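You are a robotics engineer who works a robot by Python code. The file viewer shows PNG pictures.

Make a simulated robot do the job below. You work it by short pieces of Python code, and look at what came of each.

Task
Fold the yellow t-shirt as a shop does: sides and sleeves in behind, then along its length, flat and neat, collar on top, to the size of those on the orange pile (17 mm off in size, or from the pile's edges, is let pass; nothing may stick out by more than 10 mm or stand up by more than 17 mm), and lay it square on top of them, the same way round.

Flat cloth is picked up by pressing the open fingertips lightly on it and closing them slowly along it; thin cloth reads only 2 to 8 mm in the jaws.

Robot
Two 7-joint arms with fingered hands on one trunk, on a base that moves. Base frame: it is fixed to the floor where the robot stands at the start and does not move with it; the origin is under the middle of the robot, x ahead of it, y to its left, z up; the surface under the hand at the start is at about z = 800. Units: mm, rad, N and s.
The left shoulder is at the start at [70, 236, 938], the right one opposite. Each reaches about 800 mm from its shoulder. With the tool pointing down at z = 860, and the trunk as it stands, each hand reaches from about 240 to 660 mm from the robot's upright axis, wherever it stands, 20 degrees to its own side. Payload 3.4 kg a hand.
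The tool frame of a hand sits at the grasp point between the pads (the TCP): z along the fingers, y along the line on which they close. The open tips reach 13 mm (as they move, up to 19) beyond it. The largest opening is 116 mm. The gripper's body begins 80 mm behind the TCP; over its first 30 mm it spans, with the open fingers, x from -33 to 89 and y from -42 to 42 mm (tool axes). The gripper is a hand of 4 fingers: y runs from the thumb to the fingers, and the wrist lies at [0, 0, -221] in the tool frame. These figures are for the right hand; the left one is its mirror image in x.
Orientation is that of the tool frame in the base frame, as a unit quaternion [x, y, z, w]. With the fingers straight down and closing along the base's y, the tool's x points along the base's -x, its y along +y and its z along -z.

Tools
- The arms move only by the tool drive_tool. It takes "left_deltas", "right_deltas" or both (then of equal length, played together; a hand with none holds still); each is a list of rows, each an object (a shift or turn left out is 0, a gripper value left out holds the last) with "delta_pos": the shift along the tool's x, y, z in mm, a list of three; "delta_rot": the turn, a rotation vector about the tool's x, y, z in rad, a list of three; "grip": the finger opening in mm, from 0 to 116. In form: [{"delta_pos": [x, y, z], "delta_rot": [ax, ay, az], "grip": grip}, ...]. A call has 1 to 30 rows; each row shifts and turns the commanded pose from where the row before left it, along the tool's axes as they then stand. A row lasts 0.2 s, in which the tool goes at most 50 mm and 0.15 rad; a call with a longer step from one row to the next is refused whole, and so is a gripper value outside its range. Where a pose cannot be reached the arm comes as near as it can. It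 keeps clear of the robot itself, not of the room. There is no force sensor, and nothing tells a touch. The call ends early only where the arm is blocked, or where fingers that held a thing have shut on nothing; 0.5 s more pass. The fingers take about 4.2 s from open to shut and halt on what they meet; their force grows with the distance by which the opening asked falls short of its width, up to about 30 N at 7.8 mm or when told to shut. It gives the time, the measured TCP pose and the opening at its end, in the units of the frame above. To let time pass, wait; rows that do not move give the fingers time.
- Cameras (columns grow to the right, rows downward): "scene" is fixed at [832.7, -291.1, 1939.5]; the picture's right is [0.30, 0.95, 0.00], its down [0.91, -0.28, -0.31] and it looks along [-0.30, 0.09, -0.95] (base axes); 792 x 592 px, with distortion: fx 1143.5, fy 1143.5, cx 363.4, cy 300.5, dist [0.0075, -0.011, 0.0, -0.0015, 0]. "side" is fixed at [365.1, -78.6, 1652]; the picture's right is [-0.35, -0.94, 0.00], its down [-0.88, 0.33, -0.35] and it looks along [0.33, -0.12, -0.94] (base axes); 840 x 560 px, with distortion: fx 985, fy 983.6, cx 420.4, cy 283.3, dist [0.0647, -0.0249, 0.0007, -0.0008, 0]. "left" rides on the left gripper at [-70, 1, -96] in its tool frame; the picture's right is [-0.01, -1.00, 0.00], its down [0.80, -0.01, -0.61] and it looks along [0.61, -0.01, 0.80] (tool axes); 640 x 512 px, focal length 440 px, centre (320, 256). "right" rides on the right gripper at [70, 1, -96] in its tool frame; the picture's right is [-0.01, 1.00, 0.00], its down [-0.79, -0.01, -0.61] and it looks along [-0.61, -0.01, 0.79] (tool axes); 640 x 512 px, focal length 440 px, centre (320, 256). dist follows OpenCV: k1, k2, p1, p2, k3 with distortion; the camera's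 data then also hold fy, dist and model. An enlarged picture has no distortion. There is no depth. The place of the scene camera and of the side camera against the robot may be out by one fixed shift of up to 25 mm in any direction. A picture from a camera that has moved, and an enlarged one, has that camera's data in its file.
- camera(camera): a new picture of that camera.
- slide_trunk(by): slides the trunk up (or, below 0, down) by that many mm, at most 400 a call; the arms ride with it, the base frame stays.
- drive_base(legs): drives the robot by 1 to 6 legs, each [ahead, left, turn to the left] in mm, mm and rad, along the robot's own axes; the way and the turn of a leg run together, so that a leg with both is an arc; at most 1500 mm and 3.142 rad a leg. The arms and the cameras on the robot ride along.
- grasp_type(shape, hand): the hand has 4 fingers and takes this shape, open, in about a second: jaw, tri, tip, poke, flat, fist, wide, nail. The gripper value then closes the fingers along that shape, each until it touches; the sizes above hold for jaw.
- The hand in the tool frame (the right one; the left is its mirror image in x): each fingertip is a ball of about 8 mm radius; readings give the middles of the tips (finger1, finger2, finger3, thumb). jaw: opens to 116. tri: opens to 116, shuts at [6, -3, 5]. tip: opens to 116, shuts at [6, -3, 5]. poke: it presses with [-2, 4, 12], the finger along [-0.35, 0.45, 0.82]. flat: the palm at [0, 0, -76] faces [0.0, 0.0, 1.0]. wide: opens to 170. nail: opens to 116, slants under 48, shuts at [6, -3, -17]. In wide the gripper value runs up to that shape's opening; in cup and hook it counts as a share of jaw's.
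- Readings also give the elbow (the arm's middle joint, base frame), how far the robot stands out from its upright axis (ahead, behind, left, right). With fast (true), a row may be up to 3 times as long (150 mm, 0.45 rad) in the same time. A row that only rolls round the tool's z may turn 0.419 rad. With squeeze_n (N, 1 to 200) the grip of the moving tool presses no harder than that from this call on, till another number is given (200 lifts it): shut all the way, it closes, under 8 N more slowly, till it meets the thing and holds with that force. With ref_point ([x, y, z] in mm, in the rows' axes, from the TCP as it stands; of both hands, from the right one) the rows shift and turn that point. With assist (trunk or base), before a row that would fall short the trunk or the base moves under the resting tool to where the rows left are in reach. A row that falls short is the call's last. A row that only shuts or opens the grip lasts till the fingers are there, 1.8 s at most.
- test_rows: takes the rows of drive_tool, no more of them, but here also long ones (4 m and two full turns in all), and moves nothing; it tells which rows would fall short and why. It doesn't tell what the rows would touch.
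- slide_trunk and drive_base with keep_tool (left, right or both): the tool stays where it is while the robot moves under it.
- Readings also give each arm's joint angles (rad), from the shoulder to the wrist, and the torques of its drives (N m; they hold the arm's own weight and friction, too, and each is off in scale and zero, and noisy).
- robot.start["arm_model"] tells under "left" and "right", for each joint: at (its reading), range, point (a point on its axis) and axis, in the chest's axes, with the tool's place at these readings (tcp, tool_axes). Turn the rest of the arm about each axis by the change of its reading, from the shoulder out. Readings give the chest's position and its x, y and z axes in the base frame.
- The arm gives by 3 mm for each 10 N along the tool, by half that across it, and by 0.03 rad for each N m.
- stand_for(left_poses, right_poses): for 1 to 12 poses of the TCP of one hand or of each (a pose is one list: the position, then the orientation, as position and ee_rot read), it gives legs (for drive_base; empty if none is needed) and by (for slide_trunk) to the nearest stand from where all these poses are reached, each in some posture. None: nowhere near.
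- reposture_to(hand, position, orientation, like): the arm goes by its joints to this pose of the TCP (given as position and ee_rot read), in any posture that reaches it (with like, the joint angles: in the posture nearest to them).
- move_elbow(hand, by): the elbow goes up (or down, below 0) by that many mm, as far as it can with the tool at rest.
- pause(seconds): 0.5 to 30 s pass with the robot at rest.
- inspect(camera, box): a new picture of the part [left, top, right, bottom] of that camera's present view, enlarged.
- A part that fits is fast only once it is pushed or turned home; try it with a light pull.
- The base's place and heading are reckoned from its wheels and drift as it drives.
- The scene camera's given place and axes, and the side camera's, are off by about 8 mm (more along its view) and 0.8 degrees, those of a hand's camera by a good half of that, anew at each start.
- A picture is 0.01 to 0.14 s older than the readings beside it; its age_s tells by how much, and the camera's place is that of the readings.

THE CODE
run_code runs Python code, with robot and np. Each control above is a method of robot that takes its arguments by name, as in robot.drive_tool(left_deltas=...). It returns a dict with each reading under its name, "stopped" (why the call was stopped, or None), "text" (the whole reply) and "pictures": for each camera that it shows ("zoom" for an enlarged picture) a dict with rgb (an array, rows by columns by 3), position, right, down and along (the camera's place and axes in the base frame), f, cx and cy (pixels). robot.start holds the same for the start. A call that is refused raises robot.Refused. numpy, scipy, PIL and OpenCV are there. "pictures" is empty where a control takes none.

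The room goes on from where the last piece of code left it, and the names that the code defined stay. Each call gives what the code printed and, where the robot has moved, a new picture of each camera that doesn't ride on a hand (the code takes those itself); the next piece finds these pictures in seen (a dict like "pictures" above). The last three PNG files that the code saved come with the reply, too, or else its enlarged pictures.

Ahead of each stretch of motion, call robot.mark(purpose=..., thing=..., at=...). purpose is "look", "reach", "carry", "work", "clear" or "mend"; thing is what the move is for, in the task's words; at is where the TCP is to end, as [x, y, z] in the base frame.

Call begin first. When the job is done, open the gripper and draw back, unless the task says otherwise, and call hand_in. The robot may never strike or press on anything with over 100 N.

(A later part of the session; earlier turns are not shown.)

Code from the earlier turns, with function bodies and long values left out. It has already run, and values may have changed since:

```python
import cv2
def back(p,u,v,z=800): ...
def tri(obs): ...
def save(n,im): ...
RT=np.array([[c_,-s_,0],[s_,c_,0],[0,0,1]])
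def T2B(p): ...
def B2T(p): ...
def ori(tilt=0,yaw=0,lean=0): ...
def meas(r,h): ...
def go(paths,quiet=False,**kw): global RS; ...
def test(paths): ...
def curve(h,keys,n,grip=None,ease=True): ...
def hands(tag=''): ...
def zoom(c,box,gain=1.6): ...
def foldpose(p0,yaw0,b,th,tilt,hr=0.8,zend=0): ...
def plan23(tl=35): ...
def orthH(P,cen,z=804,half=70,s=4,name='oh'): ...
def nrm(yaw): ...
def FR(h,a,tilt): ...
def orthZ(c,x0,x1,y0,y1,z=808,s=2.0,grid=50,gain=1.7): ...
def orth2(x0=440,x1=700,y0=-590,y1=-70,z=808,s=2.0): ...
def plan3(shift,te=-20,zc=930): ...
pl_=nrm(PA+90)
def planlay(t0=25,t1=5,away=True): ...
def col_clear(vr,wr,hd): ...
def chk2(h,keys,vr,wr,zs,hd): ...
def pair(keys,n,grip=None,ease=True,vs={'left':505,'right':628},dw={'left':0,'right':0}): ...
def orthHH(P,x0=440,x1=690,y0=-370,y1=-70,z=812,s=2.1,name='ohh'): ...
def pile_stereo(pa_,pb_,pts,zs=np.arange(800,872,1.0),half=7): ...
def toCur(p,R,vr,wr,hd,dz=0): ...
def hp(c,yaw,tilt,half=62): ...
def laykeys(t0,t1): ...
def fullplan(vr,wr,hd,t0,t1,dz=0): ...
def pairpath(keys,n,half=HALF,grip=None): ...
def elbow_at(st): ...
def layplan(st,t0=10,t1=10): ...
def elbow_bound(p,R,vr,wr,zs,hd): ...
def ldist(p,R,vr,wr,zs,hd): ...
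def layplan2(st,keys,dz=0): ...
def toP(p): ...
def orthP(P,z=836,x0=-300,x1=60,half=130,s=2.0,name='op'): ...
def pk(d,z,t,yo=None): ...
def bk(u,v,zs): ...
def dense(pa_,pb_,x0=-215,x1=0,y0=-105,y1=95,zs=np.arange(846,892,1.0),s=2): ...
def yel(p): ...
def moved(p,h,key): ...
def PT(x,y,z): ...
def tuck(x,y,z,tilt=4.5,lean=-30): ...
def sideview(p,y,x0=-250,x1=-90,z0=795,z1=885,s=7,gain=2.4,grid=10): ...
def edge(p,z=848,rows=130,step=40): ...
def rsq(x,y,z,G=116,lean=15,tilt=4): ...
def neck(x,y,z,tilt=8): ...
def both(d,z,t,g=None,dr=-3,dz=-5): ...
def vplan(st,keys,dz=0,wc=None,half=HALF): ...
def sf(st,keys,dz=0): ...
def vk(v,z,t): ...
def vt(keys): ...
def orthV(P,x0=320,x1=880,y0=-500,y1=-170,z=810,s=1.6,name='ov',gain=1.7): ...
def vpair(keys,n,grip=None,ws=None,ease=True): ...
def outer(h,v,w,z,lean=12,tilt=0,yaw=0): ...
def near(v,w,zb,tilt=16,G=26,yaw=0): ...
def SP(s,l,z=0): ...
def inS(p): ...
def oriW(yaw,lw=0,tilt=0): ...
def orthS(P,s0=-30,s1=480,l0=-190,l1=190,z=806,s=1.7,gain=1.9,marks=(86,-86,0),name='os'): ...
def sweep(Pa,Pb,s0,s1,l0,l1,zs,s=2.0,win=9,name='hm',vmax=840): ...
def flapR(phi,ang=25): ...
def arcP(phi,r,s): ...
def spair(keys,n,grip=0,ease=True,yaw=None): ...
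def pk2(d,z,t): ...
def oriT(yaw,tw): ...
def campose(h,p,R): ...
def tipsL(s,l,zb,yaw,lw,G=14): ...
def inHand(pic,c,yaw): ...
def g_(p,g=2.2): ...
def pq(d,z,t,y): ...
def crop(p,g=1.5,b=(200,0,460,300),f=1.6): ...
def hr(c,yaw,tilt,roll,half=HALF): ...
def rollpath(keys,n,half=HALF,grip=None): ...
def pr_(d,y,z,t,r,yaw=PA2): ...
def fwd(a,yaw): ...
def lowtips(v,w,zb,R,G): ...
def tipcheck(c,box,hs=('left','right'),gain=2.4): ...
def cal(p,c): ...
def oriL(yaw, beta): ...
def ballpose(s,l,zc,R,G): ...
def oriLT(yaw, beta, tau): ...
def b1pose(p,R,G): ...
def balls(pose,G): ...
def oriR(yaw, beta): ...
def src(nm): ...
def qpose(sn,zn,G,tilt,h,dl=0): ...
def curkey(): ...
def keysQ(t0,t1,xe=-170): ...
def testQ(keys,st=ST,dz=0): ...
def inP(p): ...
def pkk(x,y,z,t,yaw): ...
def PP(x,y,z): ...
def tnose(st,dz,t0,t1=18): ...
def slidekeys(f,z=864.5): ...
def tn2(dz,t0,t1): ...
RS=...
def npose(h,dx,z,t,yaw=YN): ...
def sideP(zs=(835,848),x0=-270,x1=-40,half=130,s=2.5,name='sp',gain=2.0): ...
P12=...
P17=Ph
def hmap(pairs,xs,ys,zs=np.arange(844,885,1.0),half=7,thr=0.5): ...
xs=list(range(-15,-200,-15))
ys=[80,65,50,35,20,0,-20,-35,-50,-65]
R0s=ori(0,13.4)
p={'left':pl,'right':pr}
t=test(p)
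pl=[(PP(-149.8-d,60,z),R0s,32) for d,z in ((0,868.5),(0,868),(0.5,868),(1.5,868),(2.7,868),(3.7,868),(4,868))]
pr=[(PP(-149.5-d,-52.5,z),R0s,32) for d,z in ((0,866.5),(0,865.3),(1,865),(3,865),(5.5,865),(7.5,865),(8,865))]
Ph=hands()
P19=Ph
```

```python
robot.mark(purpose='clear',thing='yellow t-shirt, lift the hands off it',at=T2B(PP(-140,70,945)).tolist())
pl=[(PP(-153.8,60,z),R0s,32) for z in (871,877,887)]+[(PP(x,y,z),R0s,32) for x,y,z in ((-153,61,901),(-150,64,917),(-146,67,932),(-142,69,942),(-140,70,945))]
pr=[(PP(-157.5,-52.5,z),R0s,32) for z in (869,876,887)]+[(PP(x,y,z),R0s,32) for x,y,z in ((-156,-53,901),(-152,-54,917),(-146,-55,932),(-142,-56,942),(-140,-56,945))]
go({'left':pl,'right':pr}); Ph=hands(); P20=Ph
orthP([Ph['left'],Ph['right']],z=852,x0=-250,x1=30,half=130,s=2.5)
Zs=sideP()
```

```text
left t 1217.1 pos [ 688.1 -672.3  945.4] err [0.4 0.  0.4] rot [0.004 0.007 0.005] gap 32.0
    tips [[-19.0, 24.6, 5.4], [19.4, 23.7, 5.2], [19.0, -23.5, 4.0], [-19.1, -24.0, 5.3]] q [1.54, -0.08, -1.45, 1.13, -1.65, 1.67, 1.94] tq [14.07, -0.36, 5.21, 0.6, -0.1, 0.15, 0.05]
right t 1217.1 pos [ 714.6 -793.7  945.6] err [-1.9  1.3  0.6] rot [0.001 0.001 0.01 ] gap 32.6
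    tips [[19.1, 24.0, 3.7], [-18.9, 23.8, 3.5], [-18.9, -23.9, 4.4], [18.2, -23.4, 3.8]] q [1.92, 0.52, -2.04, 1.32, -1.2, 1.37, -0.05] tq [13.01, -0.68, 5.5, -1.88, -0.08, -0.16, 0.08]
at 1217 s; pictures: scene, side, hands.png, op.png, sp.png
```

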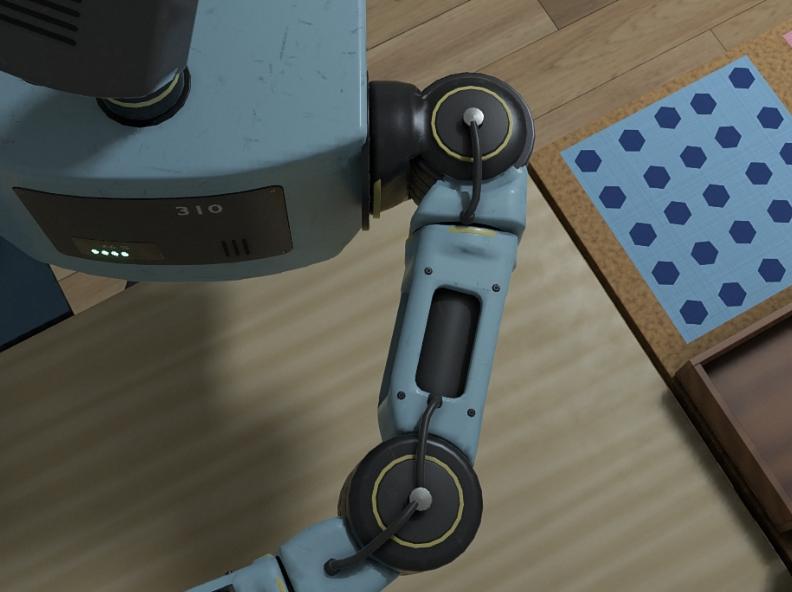

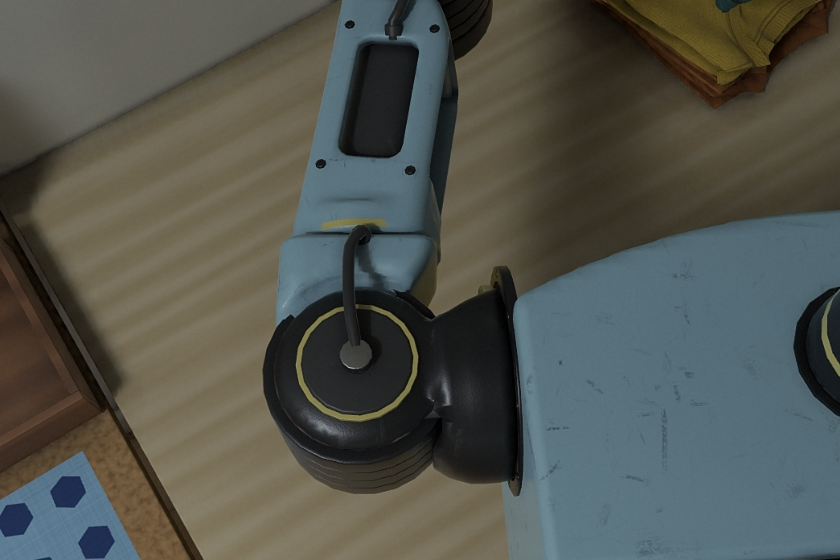

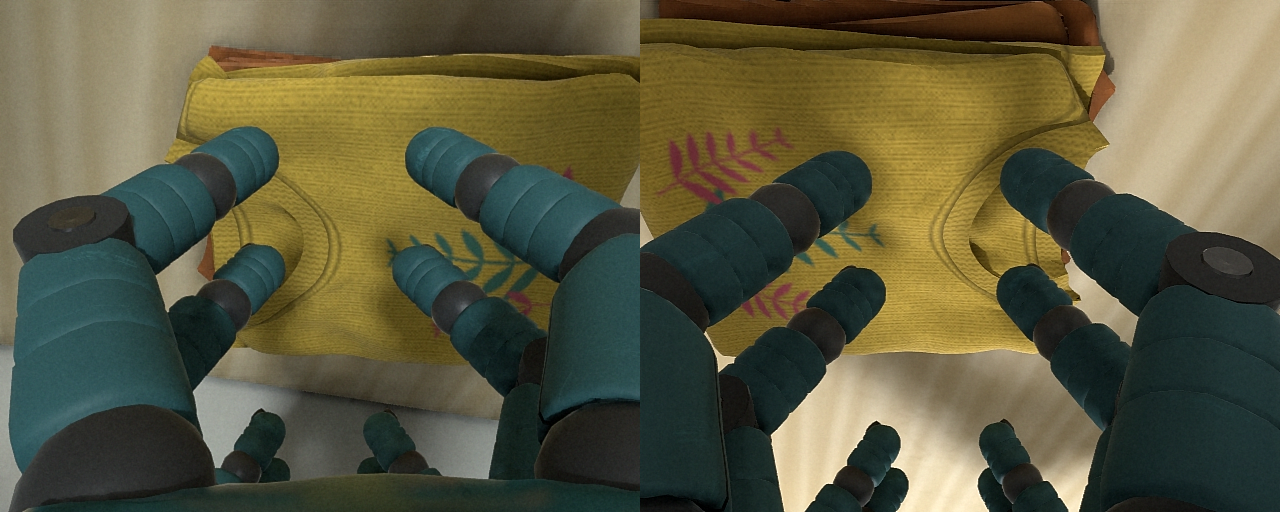

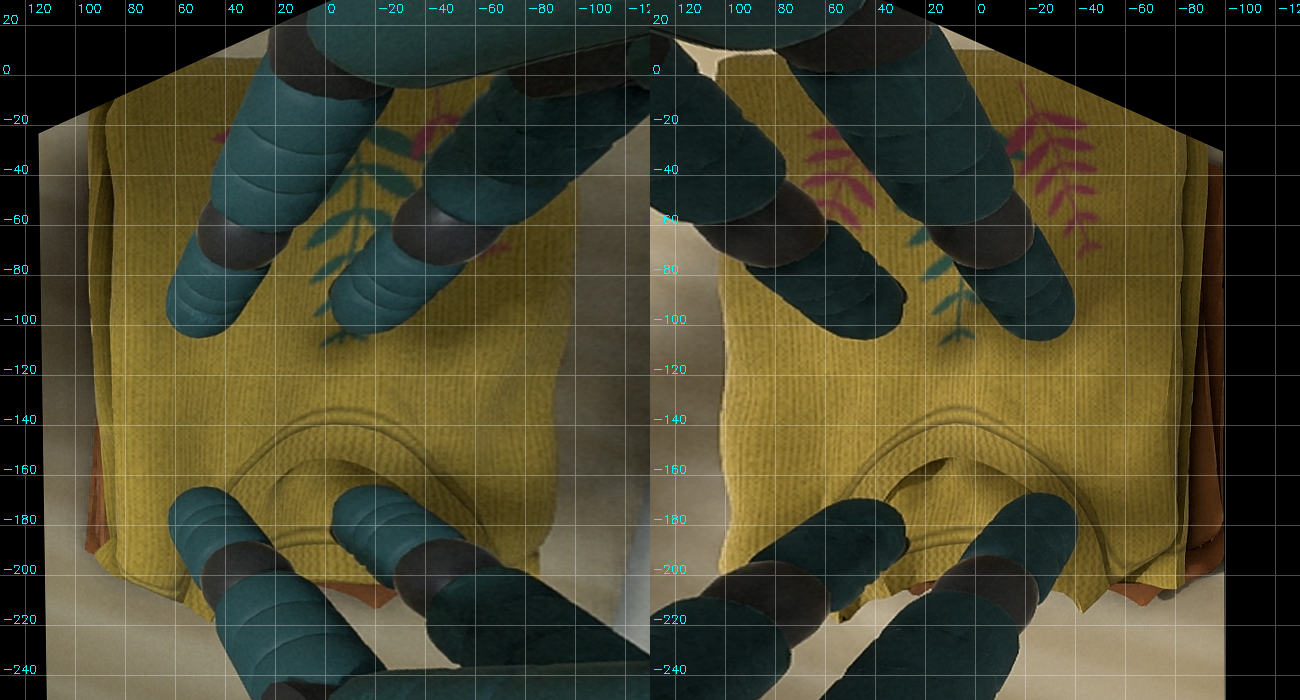

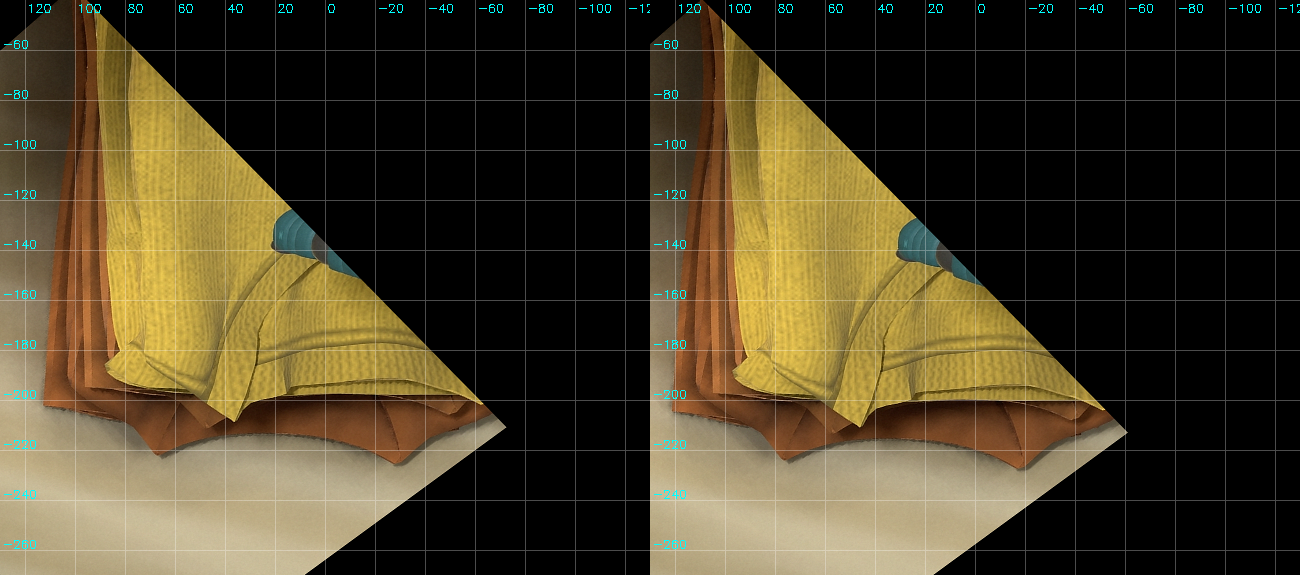

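```python
Zc,im=zoom('side',[700,0,840,110],2.2); save('z1',im)
ZL,a=zoom('left',[140,30,300,190],1.7); ZR,b=zoom('right',[370,20,530,180],1.7); save('z2',np.hstack([a,b]))
im=np.clip(P19['right']['rgb'][230:480,230:480]*1.3,0,255).astype(np.uint8); im2=np.clip(P19['left']['rgb'][190:440,140:390]*1.3,0,255).astype(np.uint8)
save('z3',cv2.resize(np.hstack([im2,im]),None,fx=2.6,fy=2.6,interpolation=cv2.INTER_CUBIC))
r3=hmap([(P20['left'],P20['right'])],list(range(-15,-200,-15)),[80,65,50,35,20,0,-20,-35,-50,-65])
```

```text
x\y        80        65        50        35        20         0       -20       -35       -50       -65
   -15         -         -         -         -         -         -         -         -         -         -
   -30  845(0.7)         -         -         -         -         -  866(0.5)  866(0.6)         -         -
   -45         -         -         -         -         -         -         -         -         -         -
   -60         -         -         -         -         -         -         -         -         -         -
   -75         -         -         -         -         -  879(0.5)         -         -         -         -
   -90         -  882(0.5)         -  849(0.5)         -         -         -         -         -         -
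  -105         -  853(0.6)  851(0.7)  847(0.9)         -  861(0.7)         -         -         -         -
  -120         -         -         -         -         -  861(0.6)  864(0.7)  864(0.5)         -         -
  -135         -         -         -  861(0.5)  860(0.8)  861(0.8)  864(0.7)         -         -         -
  -150         -         -  861(0.6)  860(0.8)         -         -  862(0.5)  861(0.5)         -         -
  -165         -  849(0.6)         -         -  859(0.6)         -         -         -  861(0.8)  864(0.5)
  -180  864(0.5)         -         -  852(0.8)  854(0.6)         -         -         -  882(0.6)         -
  -195         -         -         -         -         -         -         -         -         -         -
at 1217 s; pictures: z1.png, z2.png, z3.png
```

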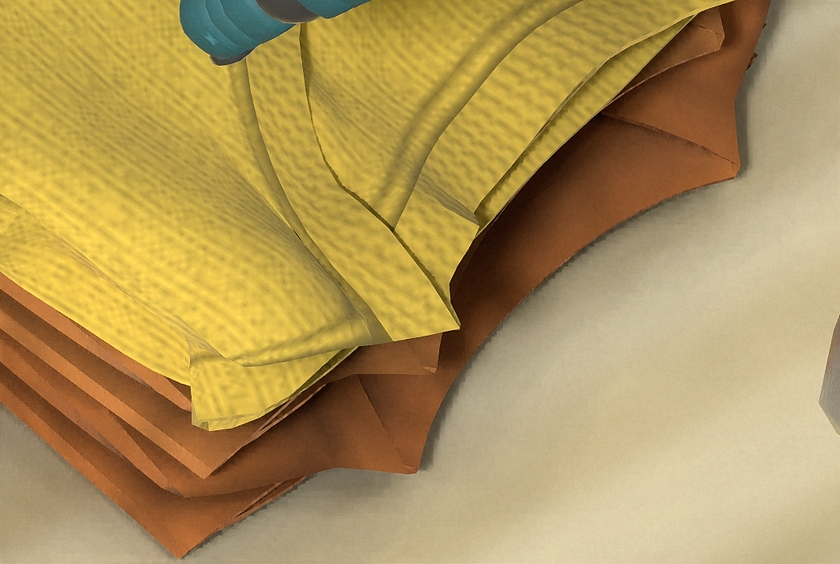

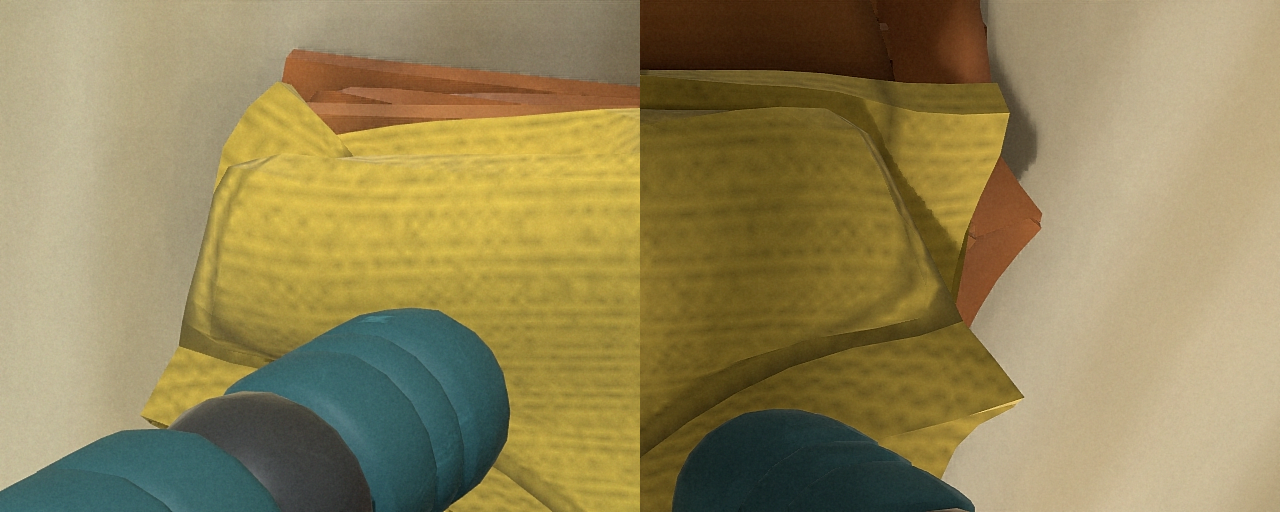

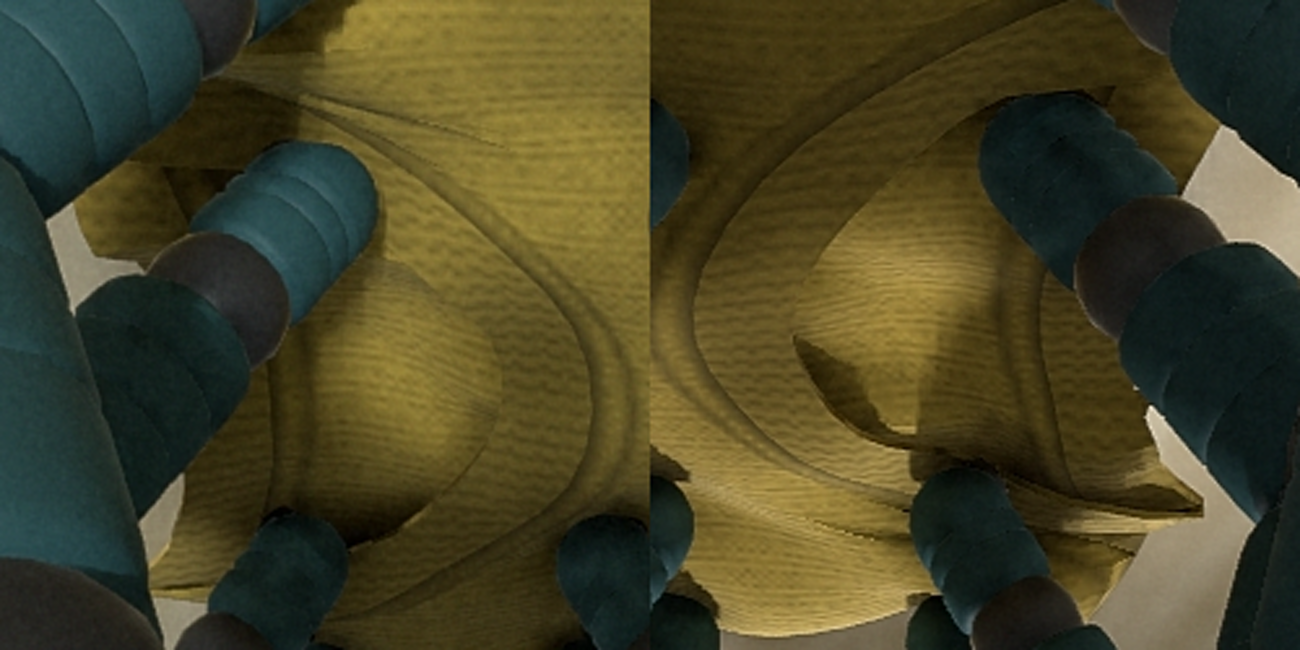

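```python
qS,qL,qR=toP(Zc),toP(ZL),toP(ZR)
def bk(nm,q,px,zs_): print(nm,[np.round(back(q,*px,z),1).tolist() for z in zs_])
bk('bottom lower corner',qS,(181,557),(801,805)); bk('bottom shoulder corner',qS,(185,497),(810,818)); bk('bottom tip L',qS,(417,472),(810,818)); bk('bottom tip R',qS,(738,177),(810,818)); bk('bottom hem at shoulder',qS,(303,480),(803,808))
bk('top lower corner',qS,(207,478),(822,828)); bk('top tip L',qS,(437,374),(832,840)); bk('top tip R',qS,(720,48),(832,840)); bk('top hem',qS,(325,385),(824,830))
bk('yellow tip L',qS,(459,328),(850,858)); bk('yellow hem corner',qS,(207,430),(845,850)); bk('yellow hem',qS,(330,372),(845,850)); bk('yellow hem mid',qS,(560,155),(845,850));bk('yellow hem mid2',qS,(660,55),(845,850))
print('tri bottom corner',tri([(qS,181,557),(qL,293,50)]))
print('tri yellow tipL',tri([(qS,459,328),(qL,141,415)]))
print('tri yellow hemcorner',tri([(qS,207,430),(qL,283,83)]))
bk('R tip',qR,(1023-640,398),(850,858)); bk('R hem corner',qR,(1008-640,113),(843,850)); bk('R shoulder corner',qR,(866-640,132),(850,858)); bk('R hem',qR,(968-640,230),(843,850)); bk('R HPS',qR,(962-640,320),(850,858))
bk('L tip',qL,(141,415),(850,858)); bk('L HPS',qL,(180,346),(850,858)); bk('L shoulder corner',qL,(232,167),(850,858)); bk('L hem',qL,(222,145),(843,850))
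```

```text
bottom lower corner [[-196.2, 90.0, 801.0], [-196.9, 92.6, 805.0]]
bottom shoulder corner [[-190.0, 85.0, 810.0], [-191.5, 90.3, 818.0]]
bottom tip L [[-218.4, 49.2, 810.0], [-219.6, 54.9, 818.0]]
bottom tip R [[-222.2, -48.7, 810.0], [-223.4, -42.1, 818.0]]
bottom hem at shoulder [[-202.7, 61.2, 803.0], [-203.5, 64.7, 808.0]]
top lower corner [[-192.6, 86.8, 822.0], [-193.7, 90.9, 828.0]]
top tip L [[-211.3, 45.2, 832.0], [-212.6, 51.1, 840.0]]
top tip R [[-205.2, -52.1, 832.0], [-206.6, -45.3, 840.0]]
top hem [[-196.2, 56.3, 824.0], [-197.3, 60.6, 830.0]]
yellow tip L [[-211.0, 47.7, 850.0], [-212.4, 53.7, 858.0]]
yellow hem corner [[-190.4, 94.3, 845.0], [-191.4, 97.8, 850.0]]
yellow hem [[-198.9, 68.4, 845.0], [-199.8, 72.0, 850.0]]
yellow hem mid [[-200.4, -0.1, 845.0], [-201.3, 3.9, 850.0]]
yellow hem mid2 [[-200.2, -31.7, 845.0], [-201.1, -27.5, 850.0]]
tri bottom corner (array([-198.339,   87.764,  801.492]), [3.0742680122749455, 3.074268012275023])
tri yellow tipL (array([-213.731,   52.823,  860.971]), [2.691452613294536, 2.6914526132946004])
tri yellow hemcorner (array([-191.58 ,   91.849,  844.014]), [2.1040378536173905, 2.1040378536173288])
R tip [[-216.2, -41.8, 850.0], [-213.2, -45.4, 858.0]]
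R hem corner [[-208.4, -78.0, 843.0], [-206.1, -79.7, 850.0]]
R shoulder corner [[-188.6, -77.5, 850.0], [-186.8, -79.5, 858.0]]
R hem [[-206.0, -63.0, 843.0], [-203.9, -65.3, 850.0]]
R HPS [[-205.4, -53.1, 850.0], [-202.8, -56.2, 858.0]]
L tip [[-219.4, 45.0, 850.0], [-216.4, 48.8, 858.0]]
L HPS [[-211.6, 55.9, 850.0], [-209.0, 59.2, 858.0]]
L shoulder corner [[-200.1, 81.1, 850.0], [-197.9, 83.3, 858.0]]
L hem [[-202.9, 82.0, 843.0], [-201.0, 83.9, 850.0]]
at 1217 s; pictures: none, as the robot has not moved
```

```python
robot.mark(purpose='work',thing='yellow t-shirt, smooth the right shoulder over the hem',at=T2B(PP(-146,-53,864)).tolist())
for ln in (3,-3):
    R=ori(0,13.2,ln); print(ln,[(round(float((R@[x,24,5])@pl_),1),round(float((R@[x,24,5])[2]),1)) for x in (19,-19)])
ln=3 if (ori(0,13.2,3)@[19,24,5])[2]<(ori(0,13.2,3)@[-19,24,5])[2] else -3
Rs_=ori(0,12.8,ln); print(ln)
pr=curve('right',[(PP(-135,-53,895),Rs_),(PP(-134,-52.5,876),Rs_),(PP(-134,-52.5,863.5),Rs_)],11,32)
for d in (0.3,1.8,4,6,7.5,8): pr.append((PP(-134-d,-52.5-0.15*d,863.5),Rs_,32))
t=test({'right':pr}); print(t)
if 'every row' in t:
    go({'right':pr}); Ph=hands(); P21=Ph
    orthP([Ph['left'],Ph['right']],z=852,x0=-250,x1=-60,half=130,s=2.5)
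    ZR2,b=zoom('right',[380,20,600,240],1.7); save('z2',b)
```

```text
3 [(-18.7, -6.0), (19.2, -4.0)]
-3 [(-19.2, -4.0), (18.7, -6.0)]
3
every row is in reach
right t 1221.1 pos [ 712.6 -791.3  865. ] err [-1.4  1.9  1.5] rot [ 0.005 -0.003  0.001] gap 31.8
    tips [[19.1, 24.0, 3.7], [-18.9, 23.8, 3.5], [-19.2, -24.1, 4.9], [18.5, -23.9, 5.3]] q [1.75, 0.51, -2.06, 1.28, -1.23, 1.24, -0.06] tq [10.6, 0.05, 3.89, -1.63, -0.15, 0.37, 0.08]
at 1221 s; pictures: scene, side, hands.png, op.png, z2.png
```

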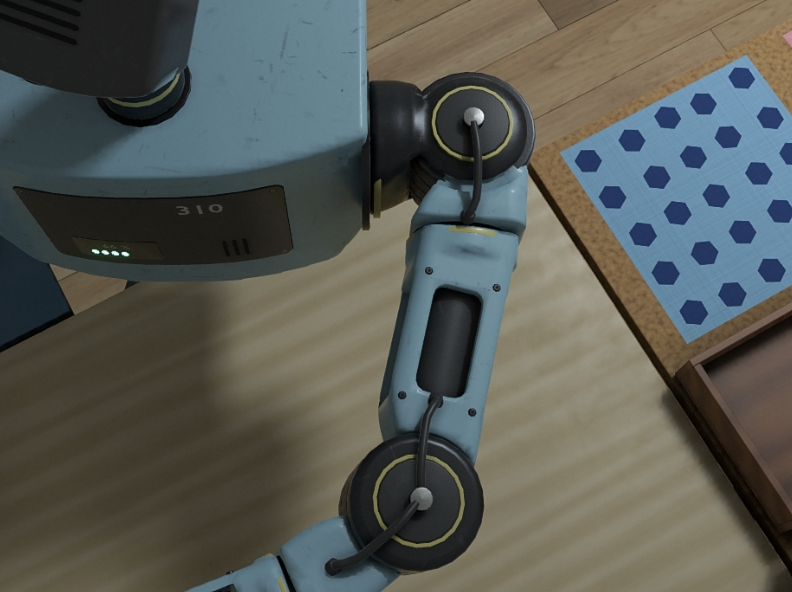

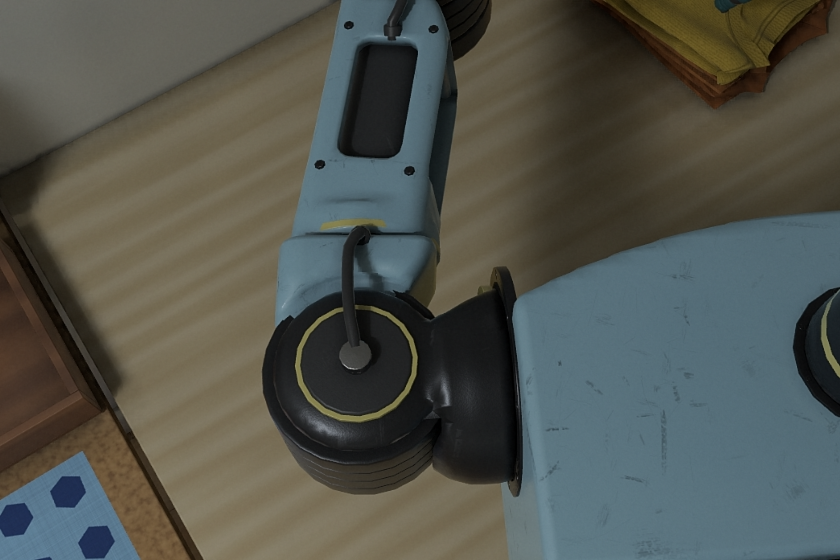

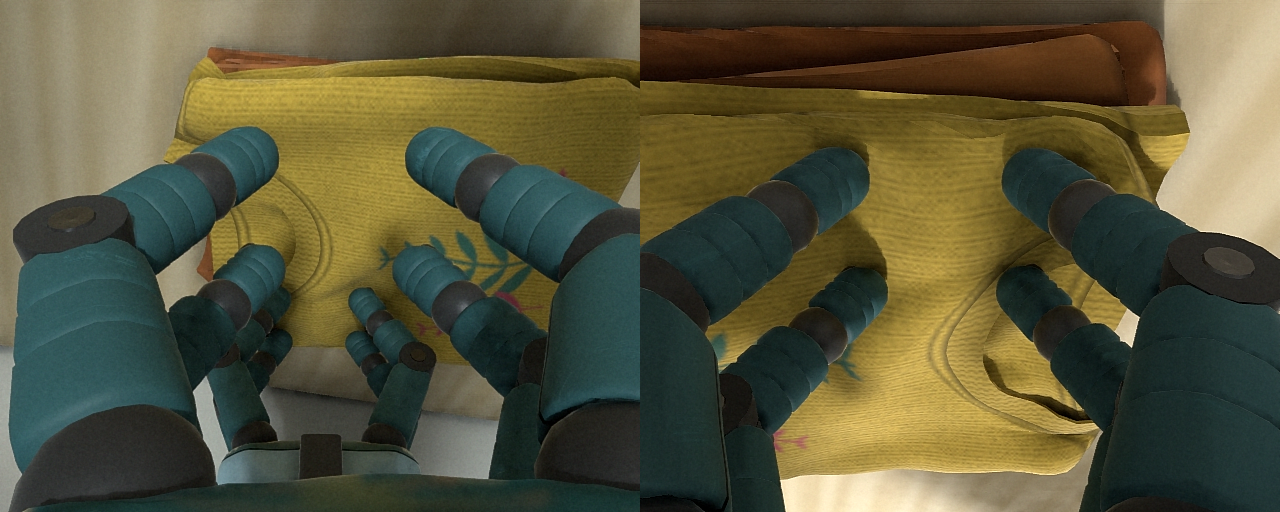

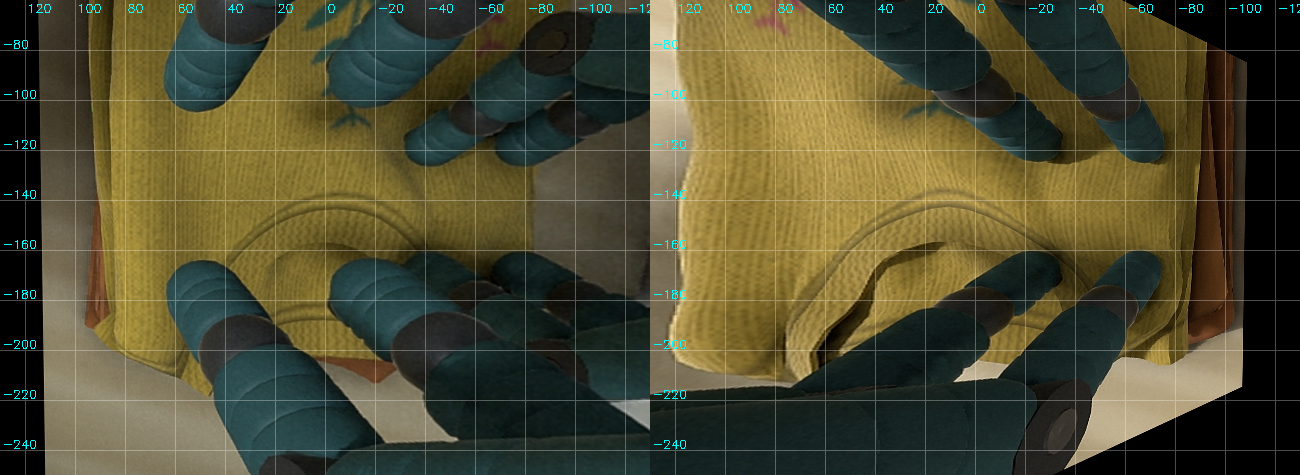

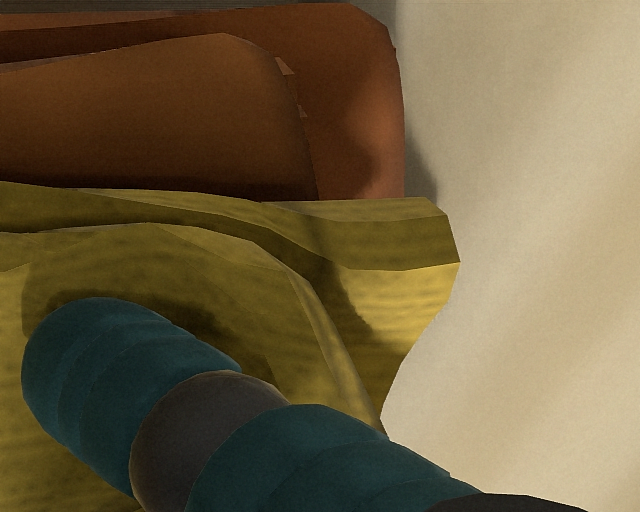

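```python
q=toP(ZR2); print(q['position'].round())
bk('hem corner',q,(459,262),(843,850)); bk('hem outer',q,(430,197),(840,846)); bk('shoulder corner',q,(300,280),(850,858)); bk('meet',q,(382,425),(846,856)); bk('top orange corner',q,(270,55),(828,834)); bk('bottom corner',q,(385,25),(810,818))
q=toP(P20['right']); bk('before top orange corner',q,(1058-640,10),(828,834))
```

```text
[-149. -128.  953.]
hem corner [[-210.8, -73.5, 843.0], [-206.9, -77.0, 850.0]]
hem outer [[-206.6, -80.0, 840.0], [-203.5, -82.5, 846.0]]
shoulder corner [[-190.2, -75.1, 850.0], [-187.0, -79.2, 858.0]]
meet [[-206.7, -53.0, 846.0], [-201.4, -59.9, 856.0]]
top orange corner [[-189.0, -92.0, 828.0], [-187.1, -93.7, 834.0]]
bottom corner [[-208.8, -90.2, 810.0], [-205.5, -92.3, 818.0]]
before top orange corner [[-189.5, -92.2, 828.0], [-188.3, -93.2, 834.0]]
at 1221 s; pictures: none, as the robot has not moved
```

```python
pr=[(PP(-142-d,-53.7-0.15*d,z),Rs_,32) for d,z in ((0.4,864),(2,864.4),(4,864.5),(6,864.5),(7.2,864.7),(7.5,865.5),(7.6,869),(7.6,876),(7.5,888))]
pr+=[(PP(x,y,z),R,32) for x,y,z,R in ((-149,-55,903,ori(0,13,2)),(-146,-55.5,920,ori(0,13.2,1)),(-143,-56,935,R0s),(-140.5,-56,943,R0s),(-140,-56,945,R0s))]
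go({'right':pr}); Ph=hands(); P22=Ph
orthP([Ph['left'],Ph['right']],z=852,x0=-250,x1=30,half=130,s=2.5)
ZR3,b=zoom('right',[370,20,530,180],1.7); save('z2',b)
```

```text
right t 1224.5 pos [ 715.  -793.5  945.7] err [-1.5  1.5  0.7] rot [0.003 0.    0.002] gap 32.2
    tips [[19.0, 23.5, 5.5], [-18.9, 23.8, 3.5], [-19.2, -24.1, 4.9], [18.0, -24.2, 5.1]] q [1.92, 0.52, -2.05, 1.32, -1.2, 1.37, -0.04] tq [12.33, -1.28, 5.84, -2.3, -0.07, -0.08, 0.06]
at 1224 s; pictures: scene, side, hands.png, op.png, z2.png
```

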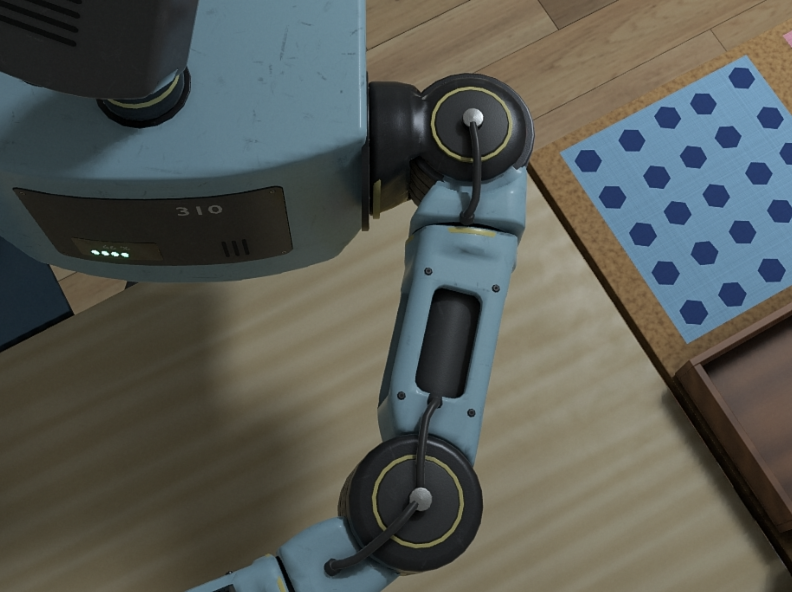

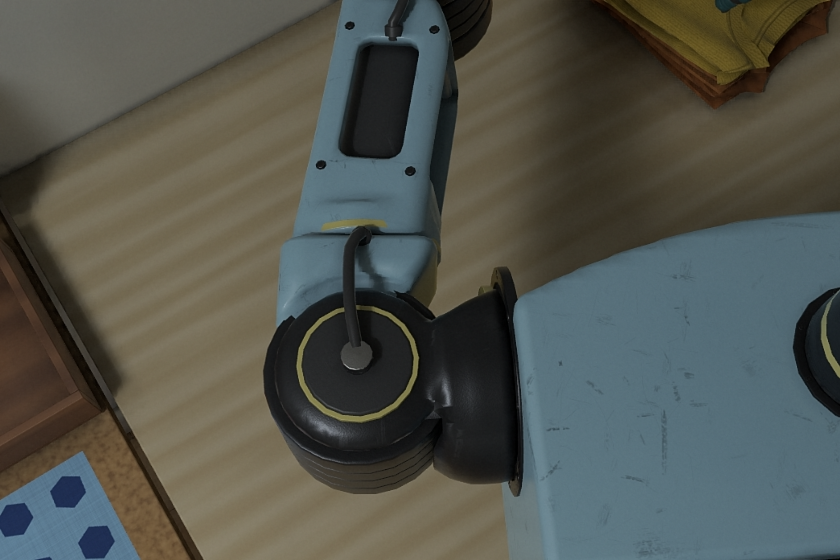

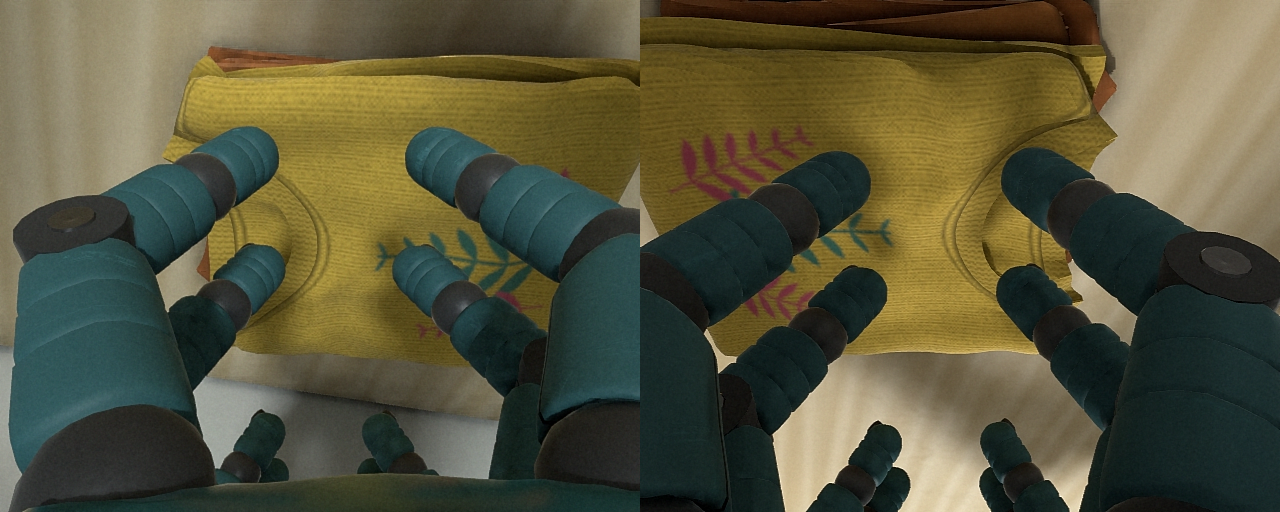

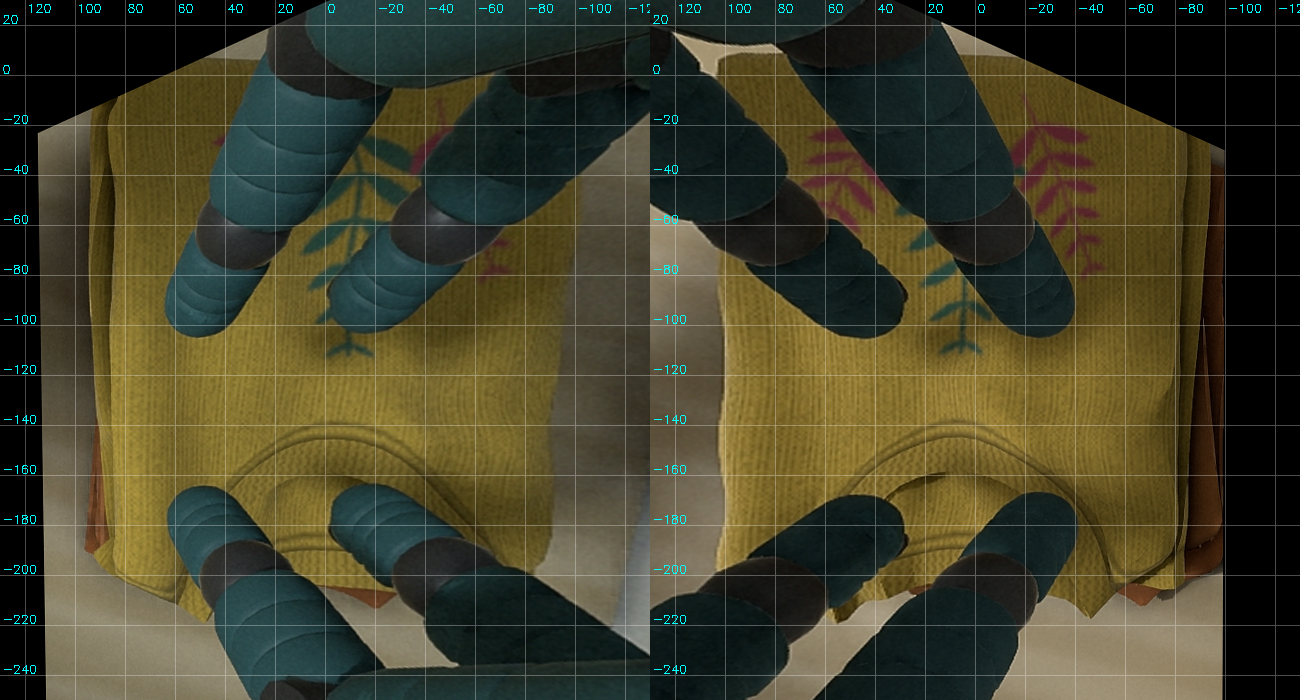

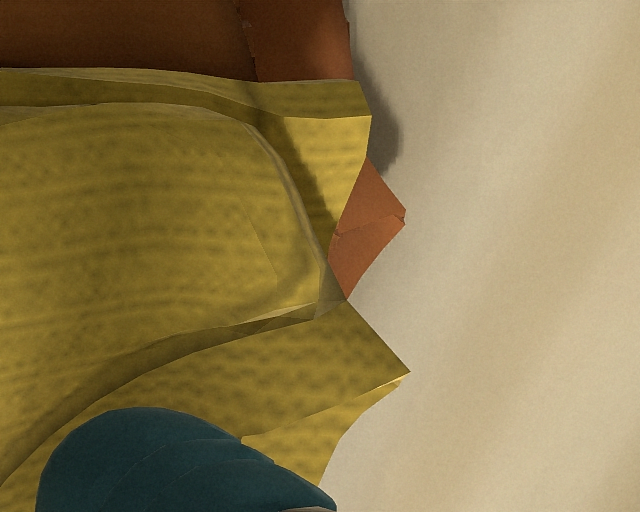

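```python
Rc=ori(7,13.2,6)
def ballpose(b,loc=(19,38,5.)): return PP(*b)-Rc@np.array(loc)+[1.5,-1.5,-0.7]
for loc in ((19,38,5),(-19,38,5),(19,-38,5),(-19,-38,5)): print(loc,inP(ballpose((-190,-70,858))+Rc@np.array(loc,float)))
robot.mark(purpose='work',thing='yellow t-shirt, draw the right shoulder corner over the hem',at=T2B(ballpose((-198,-70,858))).tolist())
pr=curve('right',[(ballpose((-188,-70,905)),Rc),(ballpose((-190,-70,880)),Rc)],9,60)
t=test({'right':pr+[(ballpose((-190,-70,857)),Rc,60),(ballpose((-199,-70,857)),Rc,60)]}); print(t)
if 'every row' in t:
    go({'right':pr}); Ph=hands(); P23=Ph
    print(B2T(RS['right_elbow']).round())
    ZR4,b=zoom('right',[330,20,560,250],1.7); save('z2',b)
    p_,R_=meas(RS,'right'); p_=B2T(p_); R_=RT.T@R_
    print([inP(p_+R_@np.array(tp)) for tp in RS['right_fingertips']])
```

```text
(19, 38, 5) [-188.9  -71.8  857.3]
(-19, 38, 5) [-189.4  -34.   861.2]
(19, -38, 5) [-113.4  -71.8  866.6]
(-19, -38, 5) [-113.9  -34.   870.5]
every row is in reach
right t 1226.7 pos [ 701.6 -793.3  891.3] err [-2.6  2.   0.5] rot [-0.     0.007  0.001] gap 59.4
    tips [[18.5, 38.5, 5.5], [-19.3, 38.4, 3.6], [-19.0, -37.1, 5.5], [17.5, -37.7, 4.7]] q [1.82, 0.66, -2.04, 1.43, -1.21, 1.18, -0.09] tq [12.24, -0.52, 5.87, -1.27, -0.1, -0.29, 0.12]
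[ 386. -847. 1188.]
[array([-191.5,  -68.8,  879.5]), array([-192.1,  -31.4,  885.3]), array([-116.9,  -31.4,  892.1]), array([-115.9,  -67.8,  889.2])]
at 1227 s; pictures: scene, side, hands.png, z2.png
```

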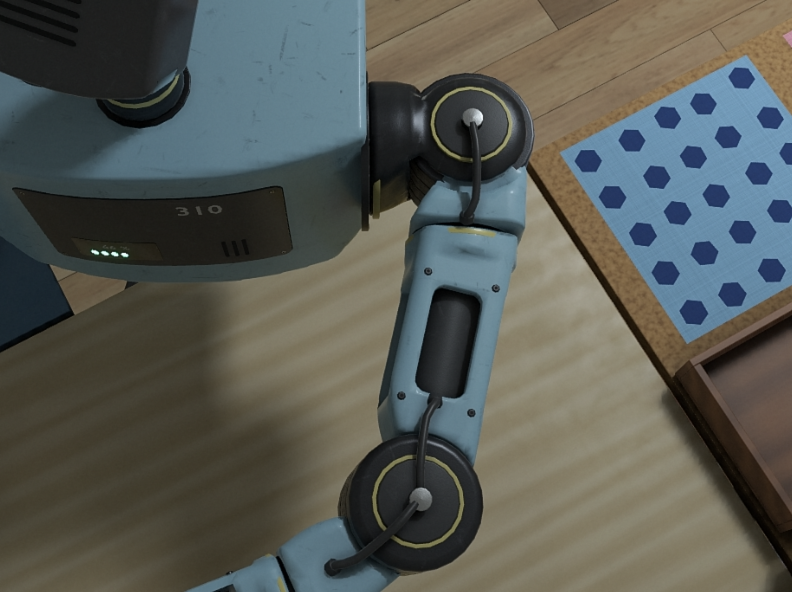

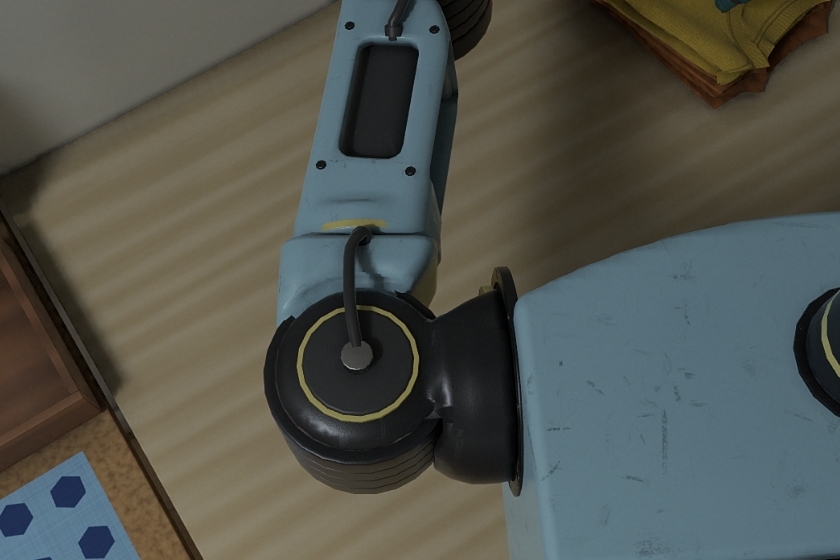

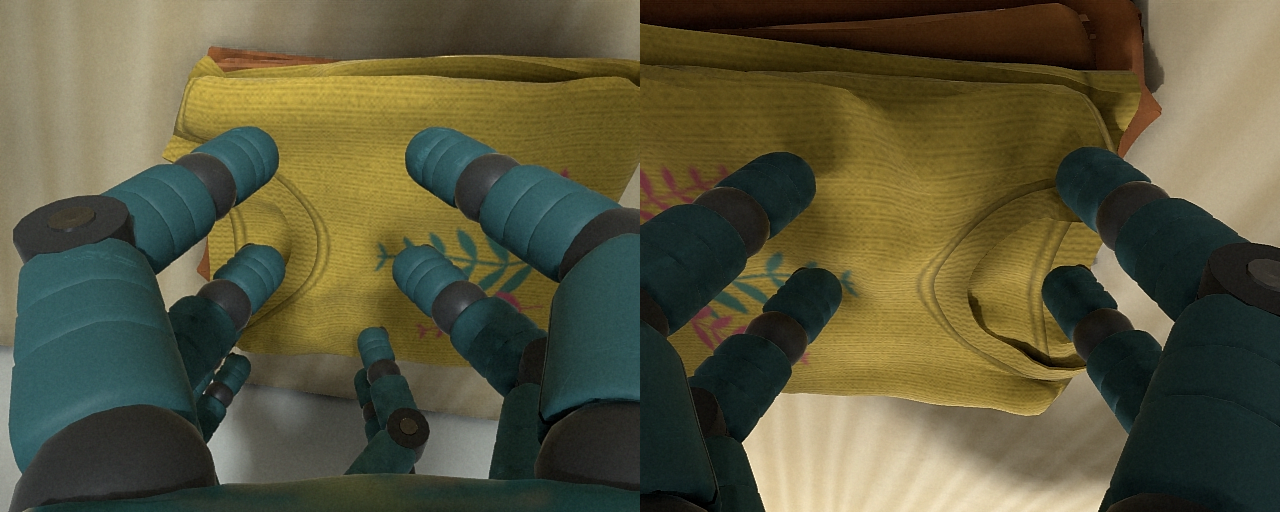

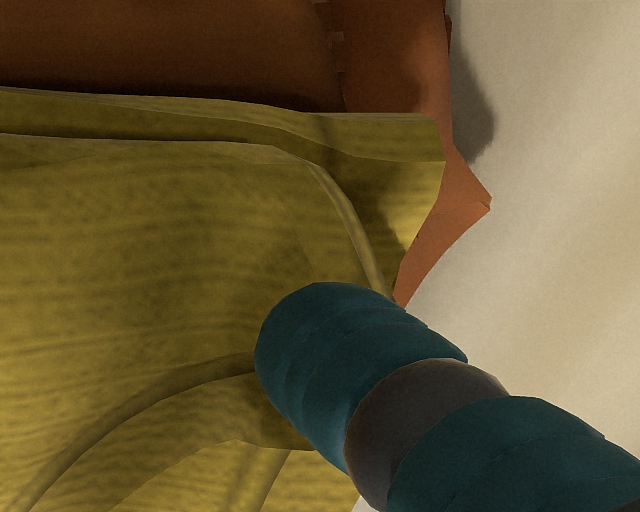

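```python
a,b=toP(ZR3),toP(ZR4); print(a['position'].round(),b['position'].round())
print('hem corner',tri([(a,371,117),(b,444,162)])); print('hem outer',tri([(a,360,81),(b,432,114)]))
print('shoulder corner',tri([(a,255,128),(b,322,170)])); print('edge meets hem',tri([(a,329,262),(b,396,290)]))
print('bottom tip',tri([(a,405,217),(b,490,204)]))
print(pile_stereo(a,b,[(-185,-70),(-180,-72),(-170,-72),(-188,-65)],zs=np.arange(840,880,1.0),half=5))
bk('edge',b,(375,255),(850,856,862))
```

```text
[-146. -126. 1038.] [-169. -132.  975.]
hem corner (array([-205.082,  -79.563,  853.733]), [0.09360198460052731, 0.09360198460053223])
hem outer (array([-204.933,  -81.911,  845.436]), [0.4181366072471693, 0.4181366072471874])
shoulder corner (array([-190.439,  -78.877,  855.811]), [0.07334031910884795, 0.0733403191088412])
edge meets hem (array([-203.668,  -61.406,  852.891]), [0.29719784596158577, 0.29719784596161425])
bottom tip (array([-227.975,  -53.229,  808.734]), [0.13371622075619904, 0.13371622075623055])
[(-185, -70, 860.0, 0.1), (-180, -72, 858.0, 0.55), (-170, -72, 861.0, 0.87), (-188, -65, 879.0, -0.01)]
edge [[-200.8, -64.8, 850.0], [-199.3, -68.0, 856.0], [-197.8, -71.2, 862.0]]
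at 1227 s; pictures: none, as the robot has not moved
```

```python
pr=[(ballpose(b),Rc,60) for b in ((-189.5,-70.5,873),(-189,-71,866),(-189,-71,861),(-189,-71,858.5),(-189.5,-71,858),(-191.5,-71.2,858),(-194,-71.5,858),(-196,-71.8,858),(-197,-72,858))]
go({'right':pr}); Ph=hands(); P24=Ph
ZR5,b=zoom('right',[370,20,600,250],1.7); save('z2',b)
p_,R_=meas(RS,'right'); p_=B2T(p_); R_=RT.T@R_
print([inP(p_+R_@np.array(tp)) for tp in RS['right_fingertips']])
```

```text
right t 1228.8 pos [ 695.7 -797.6  869.5] err [-2.2  1.2  0.7] rot [-0.     0.007  0.001] gap 59.4
    tips [[18.5, 38.5, 5.5], [-19.3, 38.4, 3.6], [-19.0, -37.1, 5.5], [17.5, -37.7, 4.7]] q [1.78, 0.68, -2.05, 1.44, -1.24, 1.14, -0.09] tq [12.52, -0.53, 5.96, -1.12, -0.02, -0.16, 0.0]
[array([-198.2,  -71.6,  857.7]), array([-198.9,  -34.3,  863.5]), array([-123.6,  -34.3,  870.3]), array([-122.7,  -70.7,  867.4])]
at 1229 s; pictures: scene, side, hands.png, z2.png
```

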